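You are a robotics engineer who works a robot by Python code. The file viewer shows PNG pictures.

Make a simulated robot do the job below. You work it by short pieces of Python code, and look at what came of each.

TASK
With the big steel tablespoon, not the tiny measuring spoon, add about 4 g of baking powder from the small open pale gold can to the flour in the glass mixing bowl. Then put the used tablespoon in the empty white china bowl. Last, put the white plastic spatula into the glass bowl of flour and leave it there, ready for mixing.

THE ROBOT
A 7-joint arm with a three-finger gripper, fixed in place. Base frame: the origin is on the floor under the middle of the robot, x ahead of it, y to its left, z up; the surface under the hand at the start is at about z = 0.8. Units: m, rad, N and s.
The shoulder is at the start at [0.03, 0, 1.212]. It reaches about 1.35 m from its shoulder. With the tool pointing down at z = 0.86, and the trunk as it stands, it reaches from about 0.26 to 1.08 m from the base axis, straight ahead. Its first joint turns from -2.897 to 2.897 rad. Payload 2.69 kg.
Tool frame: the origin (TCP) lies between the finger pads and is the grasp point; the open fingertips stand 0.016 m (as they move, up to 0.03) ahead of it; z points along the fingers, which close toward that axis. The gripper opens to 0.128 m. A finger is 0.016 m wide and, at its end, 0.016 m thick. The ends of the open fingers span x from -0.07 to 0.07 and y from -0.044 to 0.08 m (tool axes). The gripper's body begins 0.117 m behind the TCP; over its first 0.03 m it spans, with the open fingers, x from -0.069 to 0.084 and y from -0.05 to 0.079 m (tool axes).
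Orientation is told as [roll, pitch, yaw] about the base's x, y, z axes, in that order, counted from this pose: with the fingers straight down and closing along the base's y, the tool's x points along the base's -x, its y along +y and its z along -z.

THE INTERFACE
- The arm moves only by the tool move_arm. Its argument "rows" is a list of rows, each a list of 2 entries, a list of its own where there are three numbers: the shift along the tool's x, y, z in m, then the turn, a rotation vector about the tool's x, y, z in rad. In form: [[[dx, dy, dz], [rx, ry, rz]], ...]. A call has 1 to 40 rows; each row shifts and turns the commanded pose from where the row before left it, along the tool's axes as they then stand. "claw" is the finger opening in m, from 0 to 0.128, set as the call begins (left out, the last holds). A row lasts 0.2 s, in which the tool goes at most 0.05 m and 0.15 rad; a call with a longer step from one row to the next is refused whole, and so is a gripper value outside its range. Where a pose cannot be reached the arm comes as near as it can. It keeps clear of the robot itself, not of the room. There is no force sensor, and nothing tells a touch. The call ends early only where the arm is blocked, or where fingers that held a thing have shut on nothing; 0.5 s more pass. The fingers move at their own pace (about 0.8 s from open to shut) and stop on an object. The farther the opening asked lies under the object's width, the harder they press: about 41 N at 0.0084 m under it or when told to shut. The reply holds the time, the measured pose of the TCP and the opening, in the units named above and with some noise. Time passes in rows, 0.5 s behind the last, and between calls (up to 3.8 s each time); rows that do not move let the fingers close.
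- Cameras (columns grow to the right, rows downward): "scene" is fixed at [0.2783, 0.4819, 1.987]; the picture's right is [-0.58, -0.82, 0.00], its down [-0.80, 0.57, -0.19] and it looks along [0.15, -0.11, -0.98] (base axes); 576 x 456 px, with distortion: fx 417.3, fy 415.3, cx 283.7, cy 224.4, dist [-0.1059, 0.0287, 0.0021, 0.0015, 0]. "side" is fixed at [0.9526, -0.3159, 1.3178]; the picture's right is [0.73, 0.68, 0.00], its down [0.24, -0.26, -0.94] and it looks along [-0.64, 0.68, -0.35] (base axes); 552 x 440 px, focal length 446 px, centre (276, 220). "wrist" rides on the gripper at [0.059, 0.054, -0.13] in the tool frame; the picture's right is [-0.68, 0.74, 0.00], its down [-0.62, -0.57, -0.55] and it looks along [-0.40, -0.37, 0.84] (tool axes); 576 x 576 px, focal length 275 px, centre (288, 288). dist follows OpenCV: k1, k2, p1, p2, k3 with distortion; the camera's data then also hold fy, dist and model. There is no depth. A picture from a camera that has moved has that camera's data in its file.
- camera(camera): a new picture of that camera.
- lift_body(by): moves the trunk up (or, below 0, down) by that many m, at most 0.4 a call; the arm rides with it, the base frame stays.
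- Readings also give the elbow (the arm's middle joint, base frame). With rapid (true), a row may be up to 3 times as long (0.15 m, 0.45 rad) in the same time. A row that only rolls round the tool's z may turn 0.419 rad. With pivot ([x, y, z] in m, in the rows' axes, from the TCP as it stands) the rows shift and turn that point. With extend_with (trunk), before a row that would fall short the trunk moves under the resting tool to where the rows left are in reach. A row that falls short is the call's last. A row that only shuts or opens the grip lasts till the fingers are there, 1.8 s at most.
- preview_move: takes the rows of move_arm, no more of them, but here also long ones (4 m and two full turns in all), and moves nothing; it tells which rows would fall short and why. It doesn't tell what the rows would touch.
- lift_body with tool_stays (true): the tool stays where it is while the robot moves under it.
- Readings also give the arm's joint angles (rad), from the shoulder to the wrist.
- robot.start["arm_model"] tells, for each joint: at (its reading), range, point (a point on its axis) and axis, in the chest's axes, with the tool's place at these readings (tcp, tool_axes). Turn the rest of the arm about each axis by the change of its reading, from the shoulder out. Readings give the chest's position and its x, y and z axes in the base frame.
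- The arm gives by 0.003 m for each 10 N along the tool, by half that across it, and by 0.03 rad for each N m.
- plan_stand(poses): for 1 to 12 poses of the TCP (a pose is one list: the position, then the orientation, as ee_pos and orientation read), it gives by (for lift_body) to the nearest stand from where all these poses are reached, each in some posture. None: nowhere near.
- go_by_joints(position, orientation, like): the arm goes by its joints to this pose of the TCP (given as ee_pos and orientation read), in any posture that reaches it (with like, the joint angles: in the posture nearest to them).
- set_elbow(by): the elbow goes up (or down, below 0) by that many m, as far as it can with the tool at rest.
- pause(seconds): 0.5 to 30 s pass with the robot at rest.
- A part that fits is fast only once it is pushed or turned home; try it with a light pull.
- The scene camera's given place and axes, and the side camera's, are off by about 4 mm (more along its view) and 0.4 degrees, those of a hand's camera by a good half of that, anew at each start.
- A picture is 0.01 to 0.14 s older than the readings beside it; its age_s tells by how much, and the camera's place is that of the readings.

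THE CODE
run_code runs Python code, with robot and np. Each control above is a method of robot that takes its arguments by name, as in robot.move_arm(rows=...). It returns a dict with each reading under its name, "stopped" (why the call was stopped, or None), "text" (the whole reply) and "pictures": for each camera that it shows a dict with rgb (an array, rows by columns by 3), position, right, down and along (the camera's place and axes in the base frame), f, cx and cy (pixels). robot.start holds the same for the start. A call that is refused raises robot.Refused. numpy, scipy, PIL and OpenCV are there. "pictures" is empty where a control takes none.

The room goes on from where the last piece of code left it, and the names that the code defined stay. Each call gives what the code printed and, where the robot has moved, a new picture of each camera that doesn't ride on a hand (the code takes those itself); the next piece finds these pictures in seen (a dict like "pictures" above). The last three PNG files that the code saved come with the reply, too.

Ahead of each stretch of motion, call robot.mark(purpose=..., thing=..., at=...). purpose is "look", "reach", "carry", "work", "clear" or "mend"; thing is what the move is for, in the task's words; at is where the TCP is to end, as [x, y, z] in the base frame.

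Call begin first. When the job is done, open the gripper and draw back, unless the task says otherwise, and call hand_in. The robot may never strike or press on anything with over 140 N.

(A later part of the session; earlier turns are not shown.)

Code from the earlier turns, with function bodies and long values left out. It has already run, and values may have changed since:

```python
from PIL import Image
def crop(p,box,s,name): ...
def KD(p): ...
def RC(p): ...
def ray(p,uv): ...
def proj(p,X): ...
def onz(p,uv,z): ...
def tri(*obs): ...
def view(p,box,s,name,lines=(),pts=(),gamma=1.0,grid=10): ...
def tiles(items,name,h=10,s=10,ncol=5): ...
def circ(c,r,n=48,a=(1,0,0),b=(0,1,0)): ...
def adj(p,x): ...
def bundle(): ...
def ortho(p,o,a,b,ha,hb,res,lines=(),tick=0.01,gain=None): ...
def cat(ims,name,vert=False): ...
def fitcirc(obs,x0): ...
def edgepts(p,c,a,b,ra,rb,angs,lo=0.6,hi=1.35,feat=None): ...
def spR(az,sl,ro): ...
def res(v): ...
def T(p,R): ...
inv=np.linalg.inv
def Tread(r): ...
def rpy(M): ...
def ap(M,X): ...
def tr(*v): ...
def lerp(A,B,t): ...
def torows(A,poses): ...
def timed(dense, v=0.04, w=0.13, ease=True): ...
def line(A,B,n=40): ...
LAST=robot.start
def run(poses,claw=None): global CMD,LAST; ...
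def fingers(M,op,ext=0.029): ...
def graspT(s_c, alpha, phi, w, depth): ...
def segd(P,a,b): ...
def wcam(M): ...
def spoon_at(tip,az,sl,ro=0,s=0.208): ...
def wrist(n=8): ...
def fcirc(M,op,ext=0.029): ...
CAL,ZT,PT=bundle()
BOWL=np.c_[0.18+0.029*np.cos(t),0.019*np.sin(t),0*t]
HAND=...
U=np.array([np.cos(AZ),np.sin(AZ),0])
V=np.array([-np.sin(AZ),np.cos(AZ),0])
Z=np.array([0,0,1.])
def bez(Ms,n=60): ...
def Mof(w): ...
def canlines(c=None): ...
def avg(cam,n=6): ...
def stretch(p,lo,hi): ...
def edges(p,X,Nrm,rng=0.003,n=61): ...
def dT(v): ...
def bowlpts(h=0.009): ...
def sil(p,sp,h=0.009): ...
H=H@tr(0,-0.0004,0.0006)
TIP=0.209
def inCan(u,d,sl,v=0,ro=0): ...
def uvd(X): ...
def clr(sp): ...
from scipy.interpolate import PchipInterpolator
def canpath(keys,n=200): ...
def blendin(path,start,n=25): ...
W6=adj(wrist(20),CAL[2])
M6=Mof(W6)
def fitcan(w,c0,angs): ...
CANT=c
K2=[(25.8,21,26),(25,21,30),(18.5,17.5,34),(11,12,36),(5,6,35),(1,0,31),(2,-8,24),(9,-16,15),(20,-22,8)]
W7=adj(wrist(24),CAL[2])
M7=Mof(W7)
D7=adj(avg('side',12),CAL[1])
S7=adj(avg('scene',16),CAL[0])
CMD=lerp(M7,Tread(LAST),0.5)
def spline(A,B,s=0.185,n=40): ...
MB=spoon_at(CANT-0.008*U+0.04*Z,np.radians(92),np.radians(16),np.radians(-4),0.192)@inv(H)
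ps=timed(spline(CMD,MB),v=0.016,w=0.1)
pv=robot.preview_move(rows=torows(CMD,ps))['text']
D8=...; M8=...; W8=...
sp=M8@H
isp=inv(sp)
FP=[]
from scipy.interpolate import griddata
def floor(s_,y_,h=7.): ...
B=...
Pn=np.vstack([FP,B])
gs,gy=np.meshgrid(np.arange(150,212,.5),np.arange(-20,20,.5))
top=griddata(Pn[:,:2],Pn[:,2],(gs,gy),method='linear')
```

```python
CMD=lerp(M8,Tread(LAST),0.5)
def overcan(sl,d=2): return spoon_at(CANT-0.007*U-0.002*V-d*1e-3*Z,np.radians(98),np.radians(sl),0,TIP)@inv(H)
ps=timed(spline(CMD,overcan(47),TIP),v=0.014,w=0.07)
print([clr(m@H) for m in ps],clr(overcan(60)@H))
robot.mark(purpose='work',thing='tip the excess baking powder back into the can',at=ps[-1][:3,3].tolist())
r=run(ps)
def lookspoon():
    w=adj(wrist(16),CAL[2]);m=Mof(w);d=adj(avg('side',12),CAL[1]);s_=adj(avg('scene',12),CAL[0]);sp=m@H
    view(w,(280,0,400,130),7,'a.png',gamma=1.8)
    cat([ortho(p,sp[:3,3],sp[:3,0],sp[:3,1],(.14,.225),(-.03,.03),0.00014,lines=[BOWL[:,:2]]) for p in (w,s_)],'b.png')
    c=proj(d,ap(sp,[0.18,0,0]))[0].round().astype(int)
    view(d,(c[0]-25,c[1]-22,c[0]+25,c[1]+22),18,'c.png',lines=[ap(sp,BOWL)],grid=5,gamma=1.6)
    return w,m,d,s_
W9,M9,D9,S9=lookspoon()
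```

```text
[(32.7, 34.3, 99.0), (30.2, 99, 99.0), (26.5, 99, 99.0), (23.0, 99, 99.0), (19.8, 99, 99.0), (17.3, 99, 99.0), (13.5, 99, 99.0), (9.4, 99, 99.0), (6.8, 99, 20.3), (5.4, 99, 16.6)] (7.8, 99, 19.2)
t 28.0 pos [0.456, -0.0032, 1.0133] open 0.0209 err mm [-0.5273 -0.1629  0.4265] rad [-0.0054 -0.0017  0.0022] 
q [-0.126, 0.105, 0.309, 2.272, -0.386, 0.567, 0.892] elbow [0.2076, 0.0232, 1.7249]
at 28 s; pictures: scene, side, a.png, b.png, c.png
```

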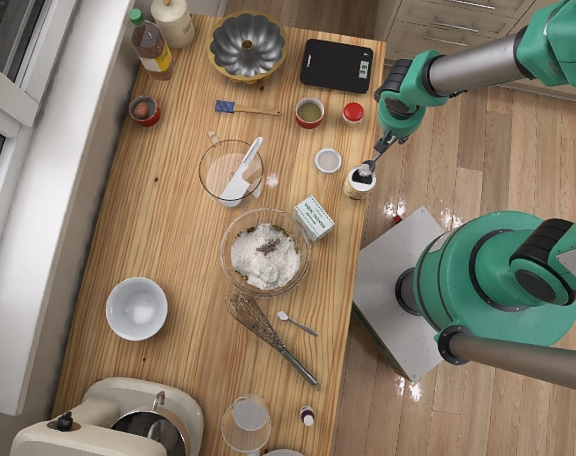

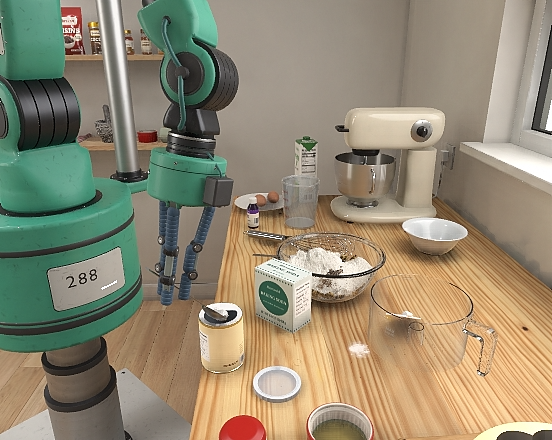

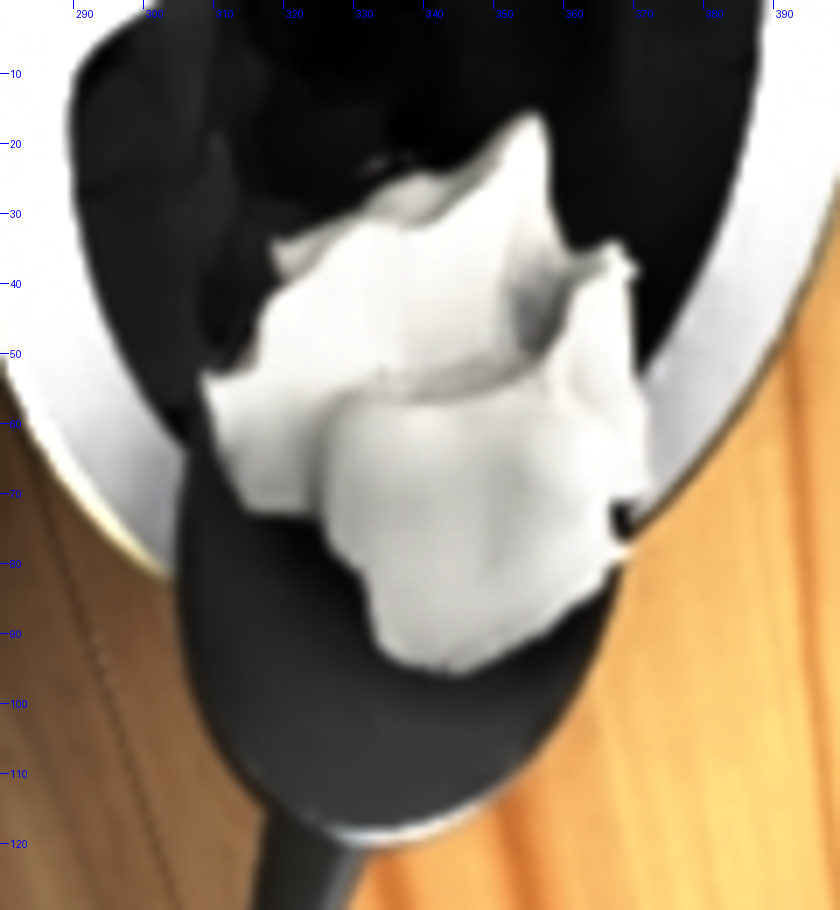

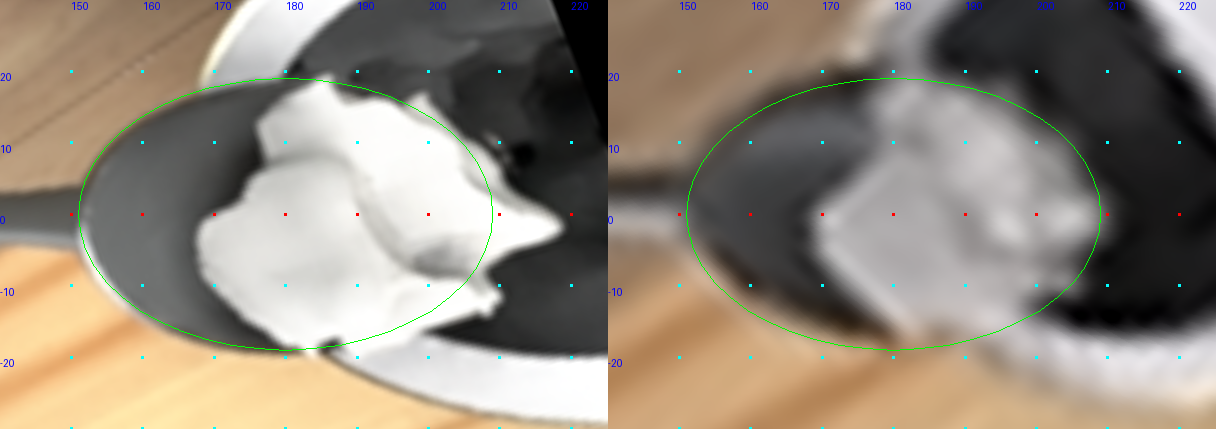

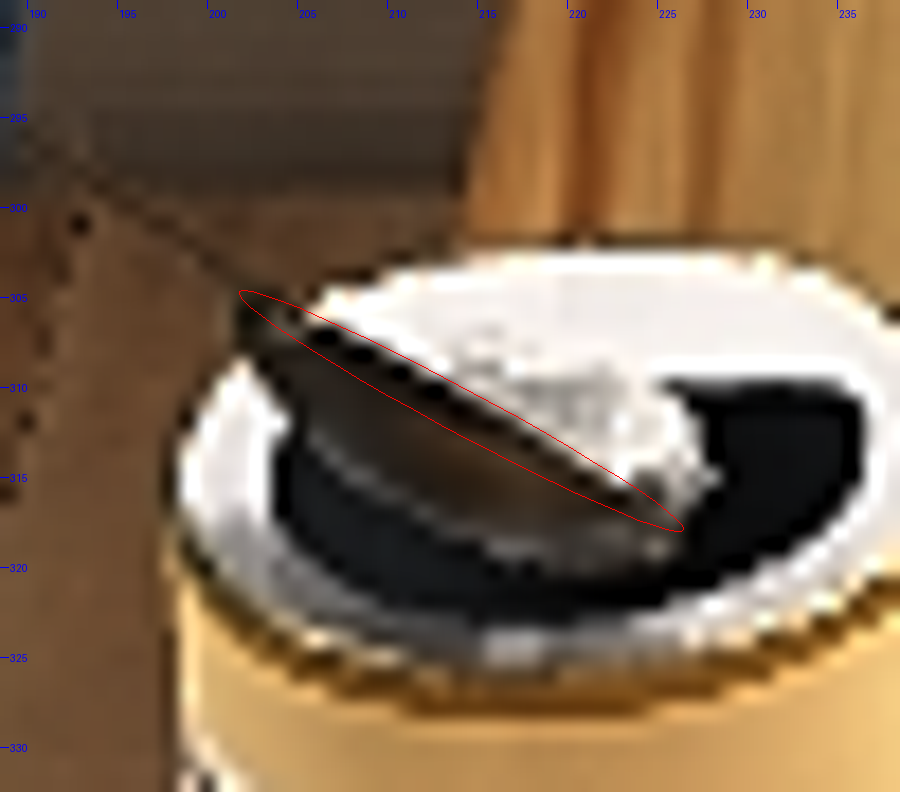

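```python
CMD=lerp(M9,Tread(LAST),0.5)
ps=timed(spline(CMD,overcan(58,4),TIP),v=0.012,w=0.05)
robot.mark(purpose='work',thing='tip the excess baking powder back into the can',at=ps[-1][:3,3].tolist())
r=run(ps)
W10,M10,D10,S10=lookspoon()
```

```text
t 29.8 pos [0.4522, 0.0222, 1.0275] open 0.0213 err mm [0.3137 0.9262 1.5026] rad [ 0.0037  0.003  -0.0005] 
q [-0.302, 0.098, 0.342, 2.241, -0.6, 0.716, 1.246] elbow [0.2026, 0.057, 1.7202]
at 30 s; pictures: scene, side, a.png, b.png, c.png
```

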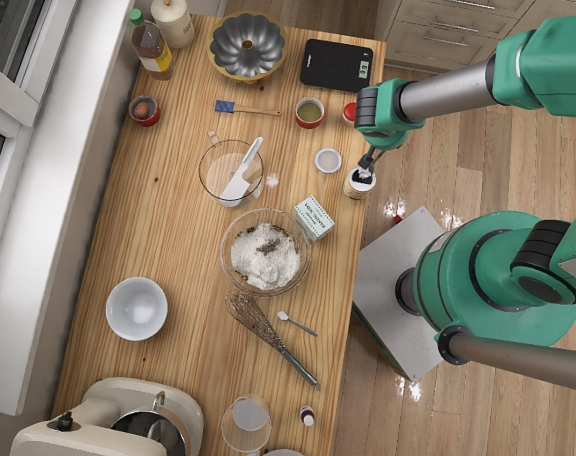

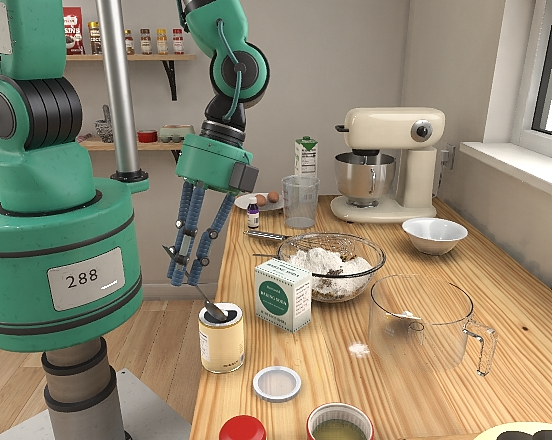

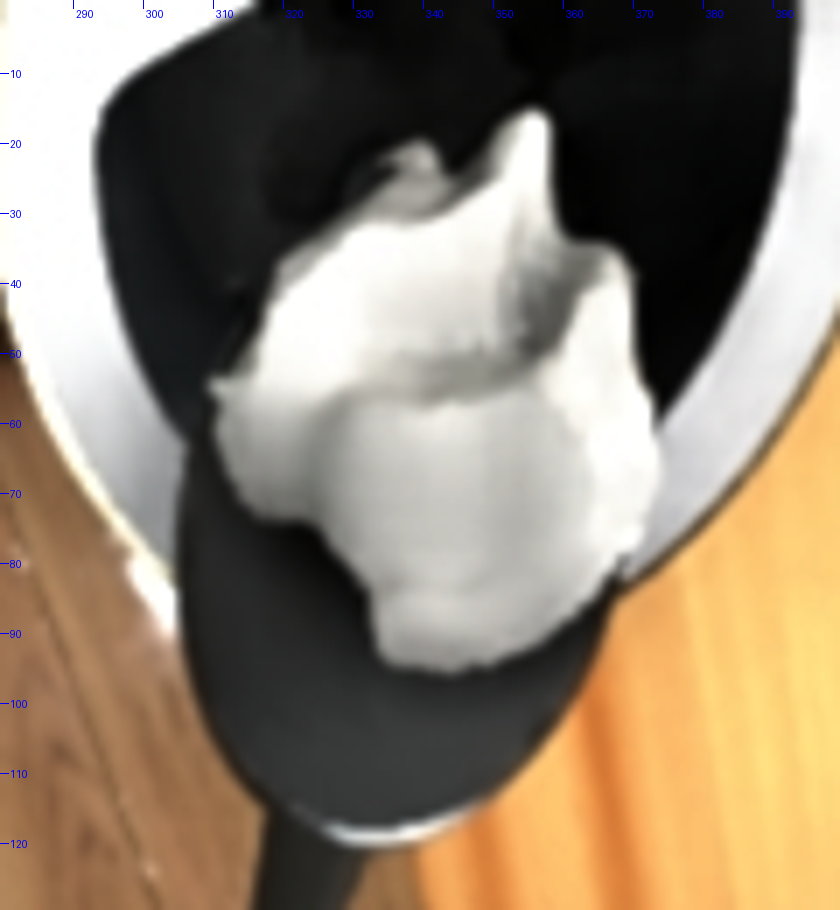

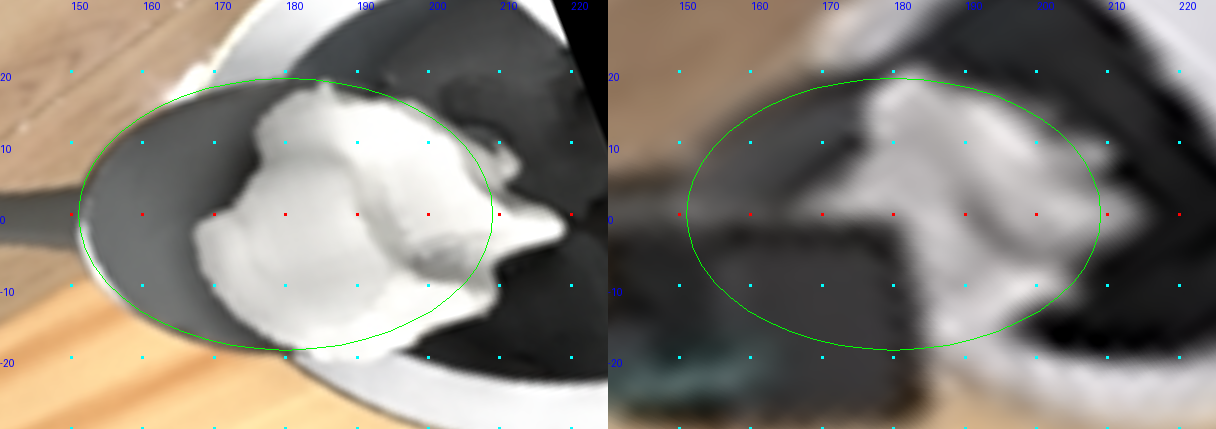

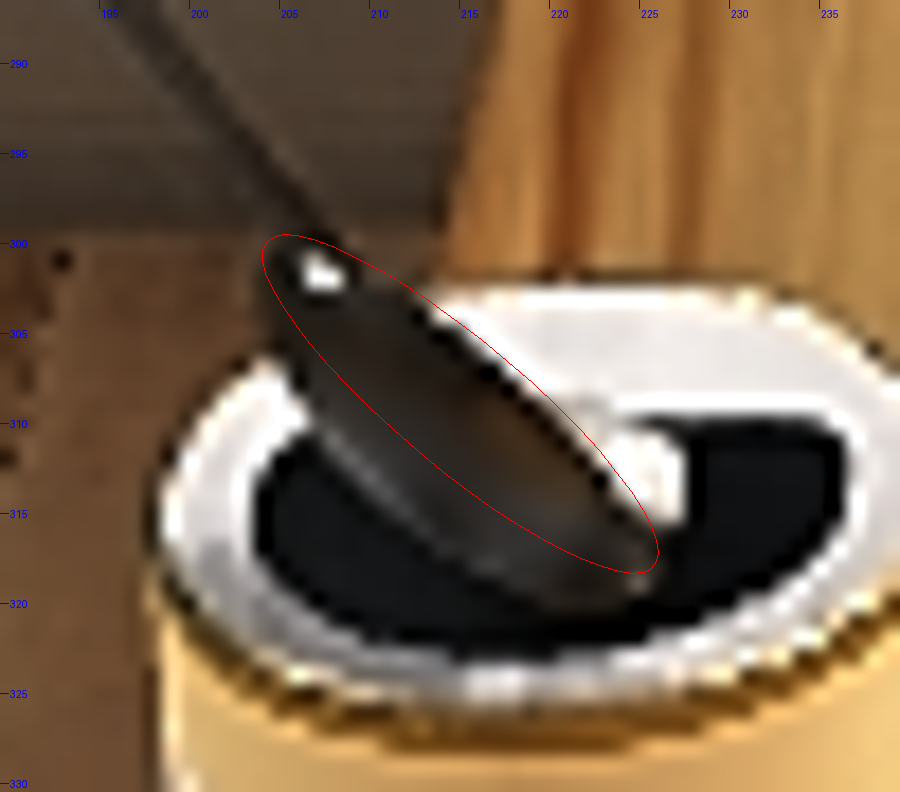

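```python
CMD=lerp(M10,Tread(LAST),0.5)
for w_,m_ in((W7,M7),):
    c7=fitcan(w_,CANT,np.r_[80:160:8,205:270:8]);print('W7 can',uvd(c7))
c9=fitcan(W9,CANT,np.r_[62:100:6,195:250:6]);print('W9 can',uvd(c9))
def inCan2(u,d,sl,az=133,v=0): return spoon_at(CANT+u*1e-3*U+v*1e-3*V-d*1e-3*Z,np.radians(az),np.radians(sl),0,TIP)
def canpath2(keys,n=300):
    k=np.array(keys,float);c=np.r_[0,np.cumsum(np.linalg.norm(np.diff(k,axis=0),axis=1))]
    return [inCan2(*x)@inv(H) for x in PchipInterpolator(c,k)(np.linspace(0,c[-1],n))]
def shave(sE,g,th):
    a=np.radians(th);return (12.5+(209-sE)*np.cos(a)-g*np.sin(a),1.5+(209-sE)*np.sin(a)+g*np.cos(a),th,133,0)
K3=[(-7,4,58,98,-2),(-4,9,57,120,-1),(0,16,55,132,0),(10,22,50,133,0),(21,22,42,133,0),shave(186,5.5,36),shave(192,4.8,35),shave(201,4.5,35),shave(211,4.5,35),(4,-3,30,133,0),(2,-10,25,133,0)]
ps=timed(blendin(canpath2(K3),CMD),v=0.008,w=0.06)
for m in ps: print(uvd(ap(m@H,[TIP,0,0])).round(1),clr(m@H),'edge in spoon',(ap(inv(m@H),CANT+0.0125*U-0.0015*Z)*1000).round(1))
print(len(ps),robot.preview_move(rows=torows(CMD,ps))['text'])
```

```text
[0.4308 0.1022 0.0283] 0.0013095223076884592
[0.431  0.102  0.0375] 0.0004769891920967268
[0.0092 0.0135 0.0094 0.0102] [-0.021 -0.019  0.019  0.021]
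W7 can [-1.4179 -0.1538  0.    ]
[0.4292 0.1034 0.0285] 0.0007441560616418043
[0.4288 0.1025 0.0375] 0.0006458612983156849
[0.0148 0.0092 0.0128 0.0126] [-0.021 -0.019  0.019  0.021]
W9 can [0.4865 0.2036 0.    ]
[-6.4 -2.2  4.7] (6.0, 99, 15.7) edge in spoon [214.   12.4  13.9]
[-6.4 -2.1  4.8] (6.0, 99, 15.8) edge in spoon [214.2  11.7  14.4]
[-6.3 -1.9  5. ] (6.0, 99, 15.9) edge in spoon [214.4  10.6  15.1]
[-6.1 -1.6  5.4] (5.9, 99, 15.5) edge in spoon [214.3   9.4  15.8]
[-5.6 -1.5  6.2] (5.8, 99, 15.3) edge in spoon [213.7   8.1  16.3]
[-5.1 -1.3  7.2] (5.7, 99, 14.8) edge in spoon [213.    6.8  16.8]
[-4.4 -1.1  8.3] (5.5, 99, 14.5) edge in spoon [212.    5.5  17.2]
[-3.8 -0.9  9.4] (5.3, 99, 14.1) edge in spoon [210.9   4.2  17.5]
[-3.1 -0.7 10.8] (5.1, 99, 13.6) edge in spoon [209.7   3.   17.9]
[-2.3 -0.4 12.4] (4.7, 99, 13.2) edge in spoon [208.1   1.7  18.3]
[-1.  -0.1 14.6] (4.3, 99, 12.6) edge in spoon [205.8   0.5  18.6]
[ 3.  -0.  18.7] (4.2, 99, 11.9) edge in spoon [200.8   0.1  17.9]
[ 8.6 -0.  21.8] (5.3, 18.7, 13.1) edge in spoon [195.7   0.   15.8]
[13.9 -0.  22. ] (7.0, 13.4, 14.4) edge in spoon [193.    0.   12.8]
[18.3 -0.  22. ] (8.1, 10.4, 15.4) edge in spoon [190.6  -0.   10.7]
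[22.5 -0.  21.9] (7.4, 7.6, 12.5) edge in spoon [188.1   0.    8.9]
[26.6  0.  20.7] (5.6, 5.2, 8.4) edge in spoon [186.1  -0.    6.6]
[25.3 -0.  16.6] (5.1, 3.5, 9.7) edge in spoon [189.8   0.    5. ]
[19.3  0.  11.8] (4.5, 3.0, 15.7) edge in spoon [197.5   0.    4.5]
[12.9 -0.   7.5] (4.8, 3.2, 18.8) edge in spoon [205.3   0.    4.7]
[ 7.1 -0.   2.6] (4.9, 99, 22.6) edge in spoon [212.8   0.    4. ]
[ 4.9 -0.  -1. ] (7.2, 99, 29.5) edge in spoon [216.8   0.    1.8]
[ 3.1  0.  -5.4] (10.4, 99, 99.0) edge in spoon [220.5   0.   -1.6]
[ 2.3 -0.  -8.5] (12.1, 99, 99.0) edge in spoon [222.6   0.   -4.4]
[  2.  -0. -10.] (12.9, 99, 99.0) edge in spoon [223.4   0.   -6. ]
25 every row is in reach
at 30 s; pictures: scene, side
```

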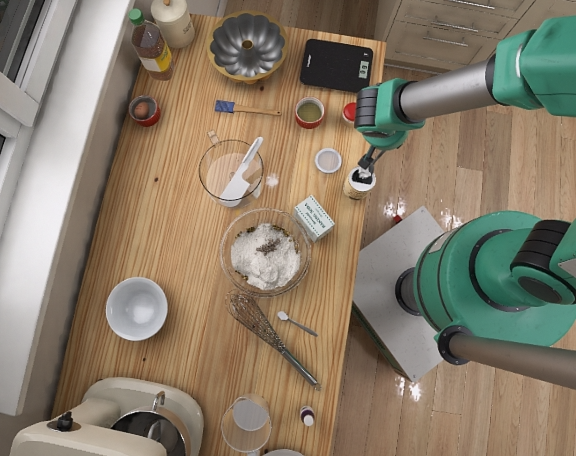

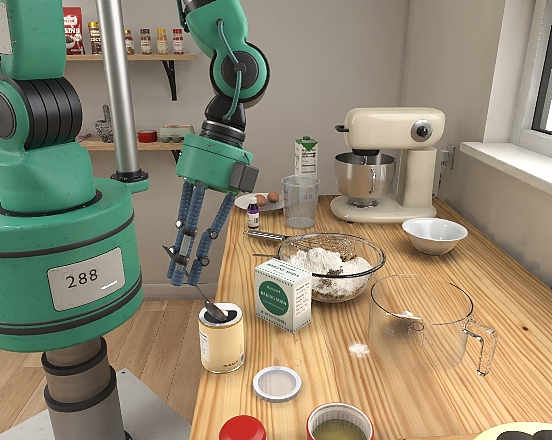

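```python
K3=K3[:8]+[shave(213,4.3,35),(2,-3,31,133,0),(1,-10,25,133,0)]
ps=timed(blendin(canpath2(K3),CMD),v=0.0075,w=0.06)
print(min(min(clr(m@H)) for m in ps))
robot.mark(purpose='work',thing='strike the excess baking powder off on the edge of the can',at=ps[-1][:3,3].tolist())
r=run(ps)
W11,M11,D11,S11=lookspoon()
view(W11,(250,0,420,190),5.5,'c.png',lines=[ap(M11@H,BOWL)]+canlines())
```

```text
3.0
t 35.5 pos [0.5288, 0.0044, 0.977] open 0.021 err mm [0.2725 0.3504 1.0757] rad [ 0.0011  0.0013 -0.0018] 
q [0.028, 0.363, 0.185, 2.124, 0.105, 0.658, -0.319] elbow [0.3089, -0.0061, 1.6858]
at 36 s; pictures: scene, side, a.png, b.png, c.png
```

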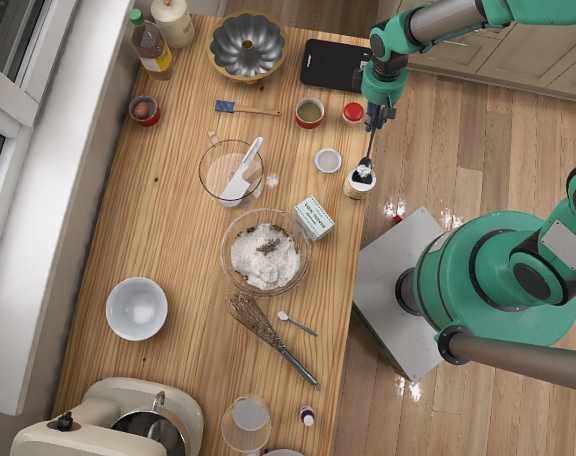

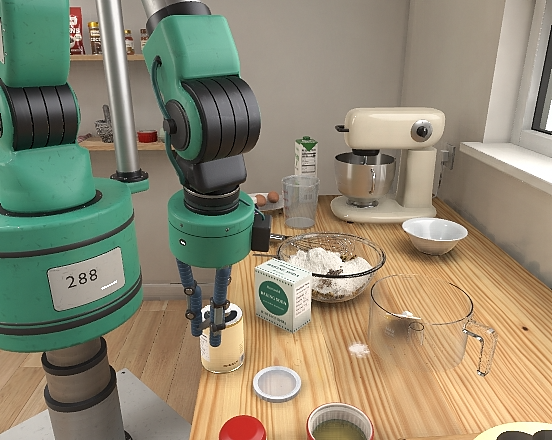

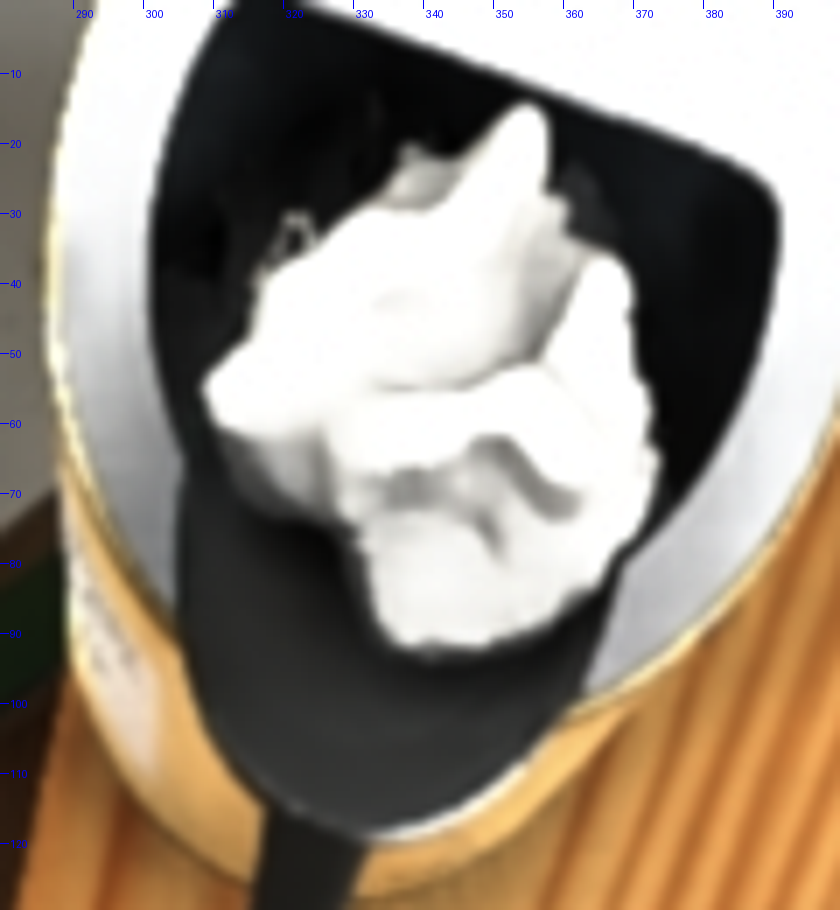

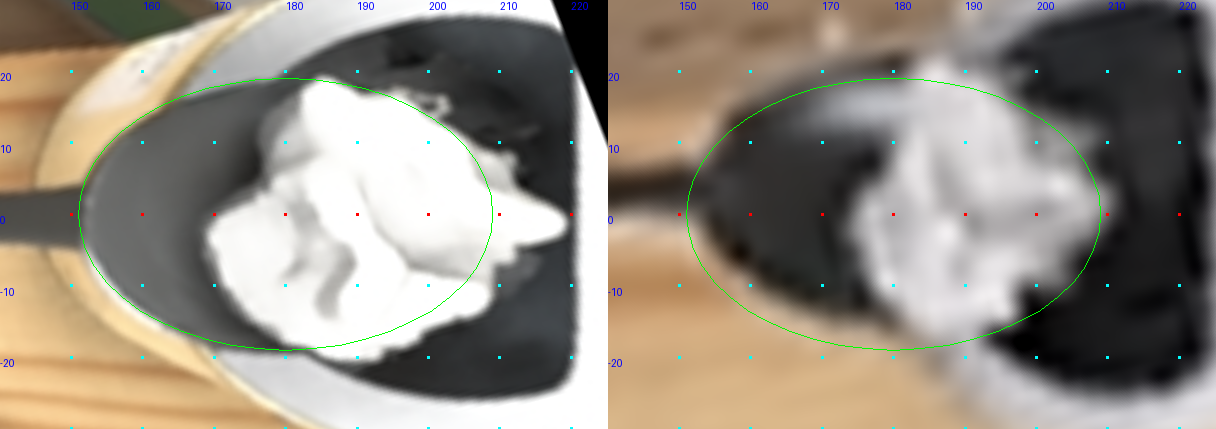

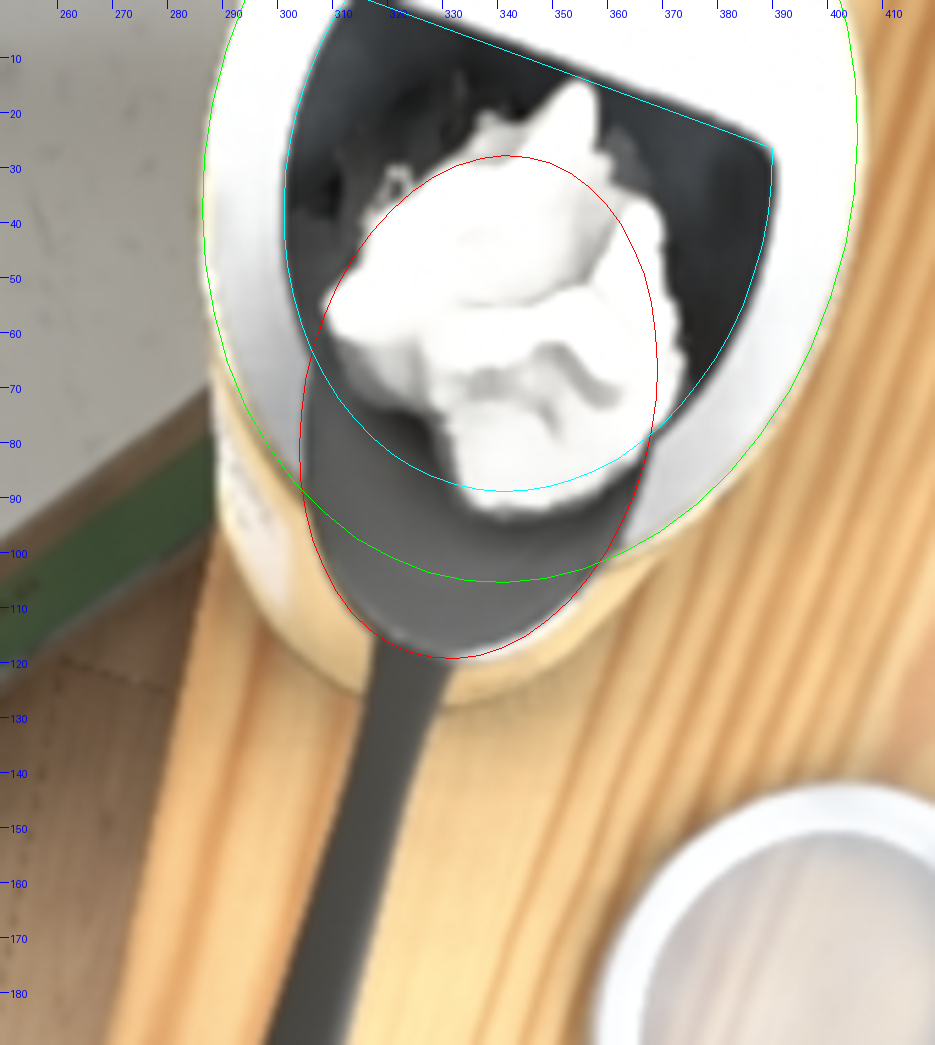

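```python
CMD=lerp(M11,Tread(LAST),0.5)
ps=timed(blendin(canpath2([(1,-10,25,133,0),(-4,-2,45,133,0),(-8,7,68,133,0)]),CMD),v=0.018,w=0.1)
print(len(ps),min(min(clr(m@H)) for m in ps))
robot.mark(purpose='work',thing='tip the excess baking powder back into the can',at=ps[-1][:3,3].tolist())
r=run(ps)
W12,M12,D12,S12=lookspoon()
```

```text
10 7.5
t 38.2 pos [0.4757, 0.0617, 1.0393] open 0.021 err mm [-0.3587 -0.5706 -1.2537] rad [-0.008  -0.0003  0.0022] 
q [-0.478, 0.04, 0.377, 2.321, -1.108, 0.644, 1.302] elbow [0.1759, 0.0768, 1.7241]
at 38 s; pictures: scene, side, a.png, b.png, c.png
```

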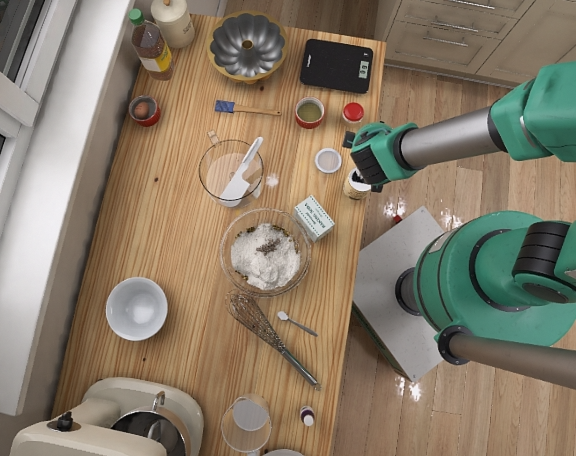

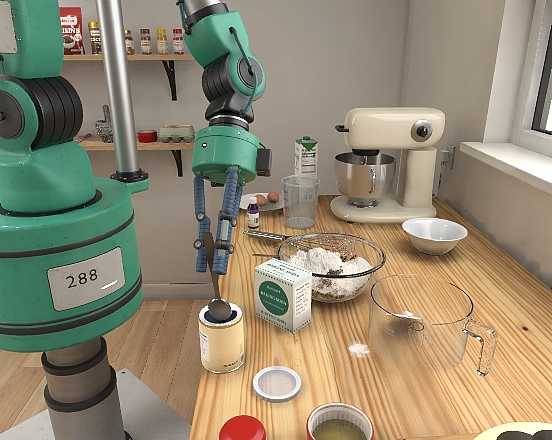

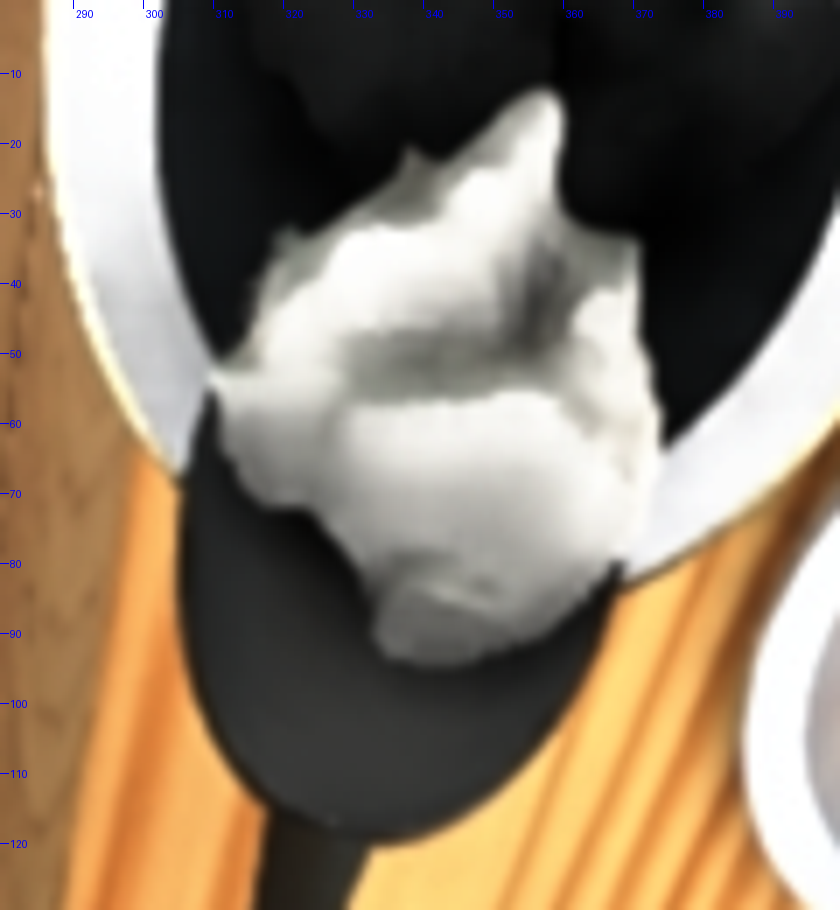

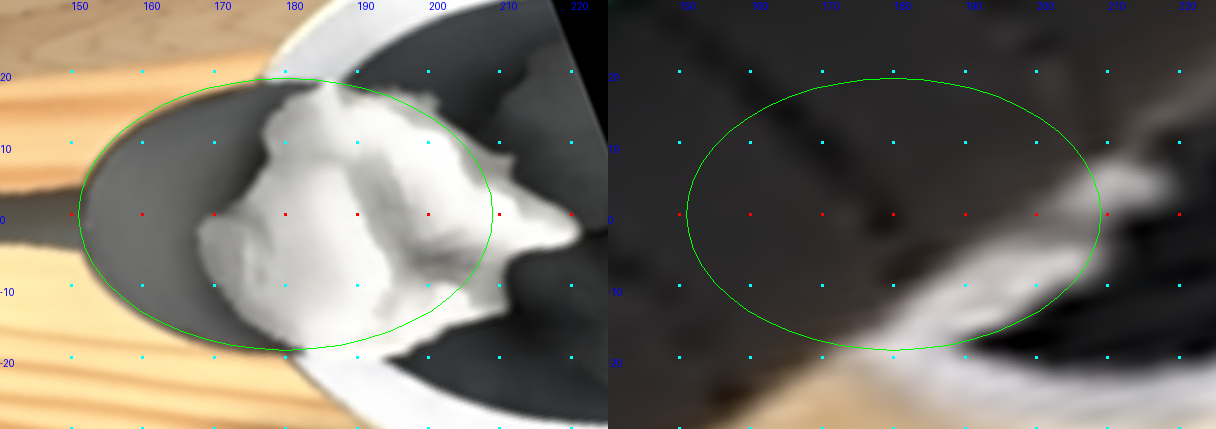

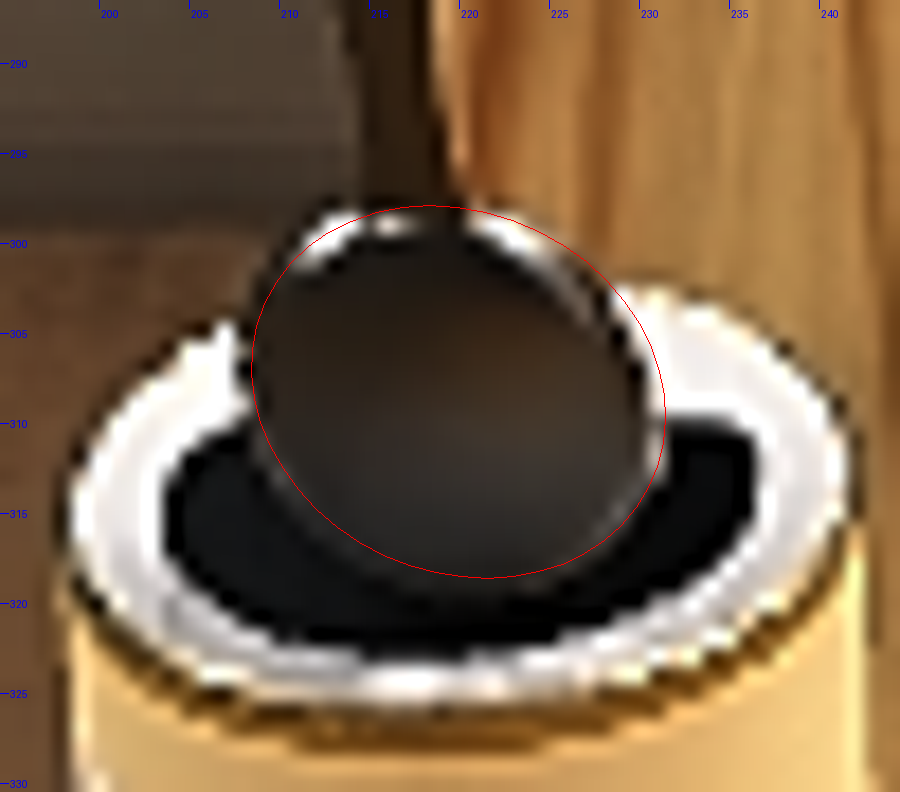

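```python
def bright(w):
    g=w['f32'].mean(2)
    return int((g[12:50,318:368]>150).sum()),int((g[58:92,328:364]>150).sum())
b0=bright(W12);print(b0)
CMD=lerp(M12,Tread(LAST),0.5);shots=[W12]
for sl in (73,77,81,85):
    B=inCan2(-8-(sl-68)*0.15,7,sl)@inv(H)
    r=run([lerp(CMD,B,0.5),B])
    w=adj(wrist(3),CAL[2]);shots.append(w);b=bright(w);print(sl,b,uvd(ap(Mof(w)@H,[TIP,0,0])))
    CMD=lerp(Mof(w),Tread(LAST),0.5)
    if b[0]<0.6*b0[0] or b[1]<0.75*b0[1]: break
cat([Image.fromarray(w['rgb']).crop((285,0,395,130)).resize((330,390),Image.BICUBIC) for w in shots],'b.png')
W13=adj(wrist(12),CAL[2]);M13=Mof(W13);view(W13,(280,0,400,130),7,'a.png',gamma=1.5)
```

```text
(1072, 1024)
t 39.1 pos [0.467, 0.0695, 1.0411] open 0.0211 err mm [ 0.6899 -0.4703  1.2489] rad [ 0.0033  0.0025 -0.0002] 
q [-0.562, 0.035, 0.422, 2.313, -1.175, 0.737, 1.44] elbow [0.1747, 0.0889, 1.7182]
73 (938, 1006) [-9.8598  1.5266  6.8084]
t 40.0 pos [0.4598, 0.0781, 1.0437] open 0.0208 err mm [0.6105 0.4134 0.4434] rad [-0.0006  0.0015  0.002 ] 
q [-0.625, 0.033, 0.452, 2.306, -1.208, 0.801, 1.536] elbow [0.1726, 0.1017, 1.7178]
77 (906, 894) [-9.7046 -1.5926  5.8854]
t 41.2 pos [0.4528, 0.0854, 1.0464] open 0.0208 err mm [ 0.3066 -0.4297 -0.1046] rad [ 0.0018 -0.0045  0.0032] 
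q [-0.689, 0.04, 0.482, 2.297, -1.232, 0.873, 1.625] elbow [0.1755, 0.1183, 1.7068]
81 (905, 875) [-10.6408  -1.1315   5.8684]
t 42.0 pos [0.4451, 0.0941, 1.0456] open 0.0211 err mm [1.1166 1.4806 0.1136] rad [ 0.0001  0.0035 -0.0032] 
q [-0.745, 0.058, 0.504, 2.286, -1.236, 0.937, 1.686] elbow [0.1767, 0.1355, 1.7029]
85 (457, 428) [-10.593    0.6472   7.5581]
at 43 s; pictures: scene, side, b.png, a.png
```

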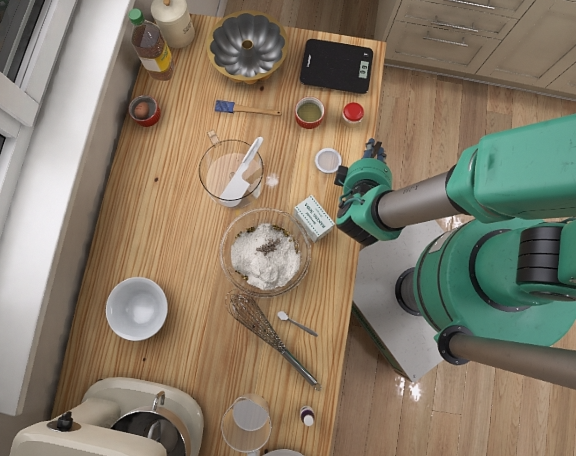

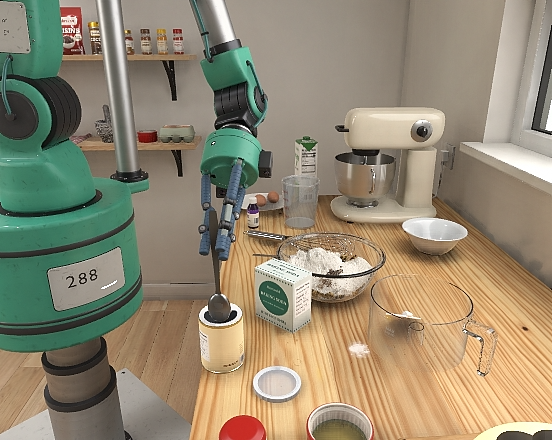

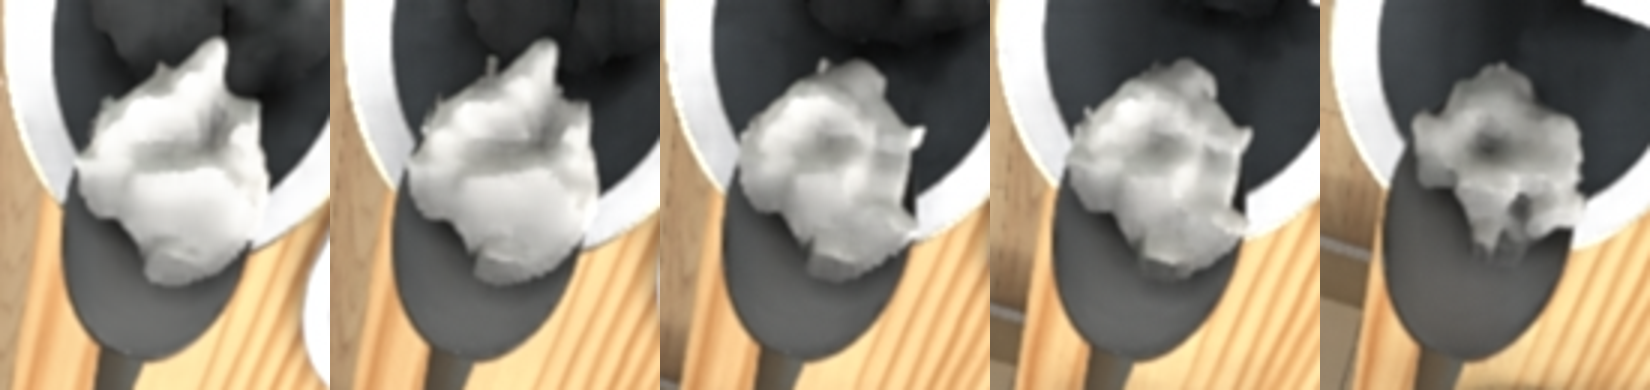

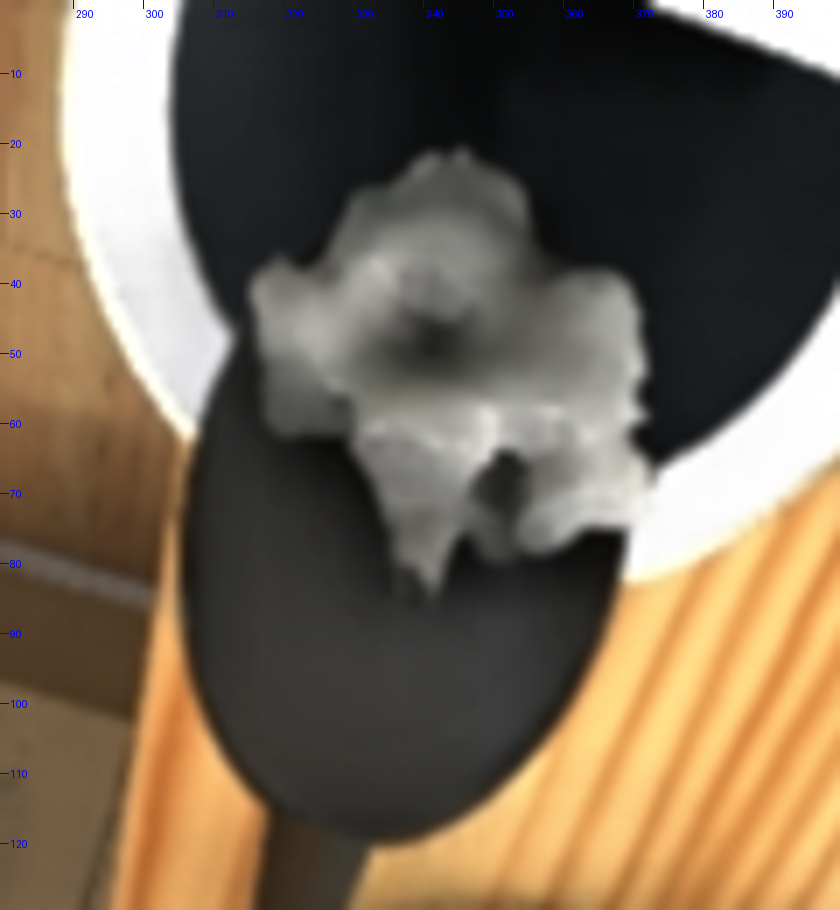

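```python
CMD=lerp(M13,Tread(LAST),0.5)
K4=[(-10.6,7.5,85),(-7.5,28,83),(-9,50,82.5),(-10.5,66,81.5),(-7,79,79),(3,83,73.5),(14,83,67),(23,80,61.5),(25,70,56.5),(27,60,52),(28,50,46.5),(28,40,41),(25,28,37),(18.5,18.5,36),(11,12,36),(5,6,35),(1,0,31),(1,-10,25)]
ps=timed(blendin(canpath(K4,300),CMD),v=0.011,w=0.055)
print(len(ps),[min(clr(m@H)) for m in ps])
robot.mark(purpose='mend',thing='top up the tablespoon with baking powder from the can',at=ps[-1][:3,3].tolist())
r=run(ps)
W14,M14,D14,S14=lookspoon()
view(W14,(250,0,420,190),5.5,'c.png',lines=[ap(M14@H,BOWL)]+canlines())
```

```text
29 [7.8, 6.5, 5.3, 4.8, 5.3, 6.9, 5.1, 3.8, 4.0, 4.4, 4.6, 4.4, 5.1, 4.5, 3.8, 4.1, 4.7, 4.7, 4.5, 4.4, 5.6, 6.8, 5.5, 4.7, 5.2, 6.0, 9.0, 11.3, 12.5]
t 49.1 pos [0.5273, 0.0034, 0.9793] open 0.0208 err mm [ 2.2989 -0.0981 -0.9817] rad [-0.0012 -0.0009 -0.    ] 
q [0.031, 0.438, 0.047, 2.203, 0.112, 0.639, -0.328] elbow [0.3152, -0.0065, 1.6911]
at 49 s; pictures: scene, side, a.png, b.png, c.png
```

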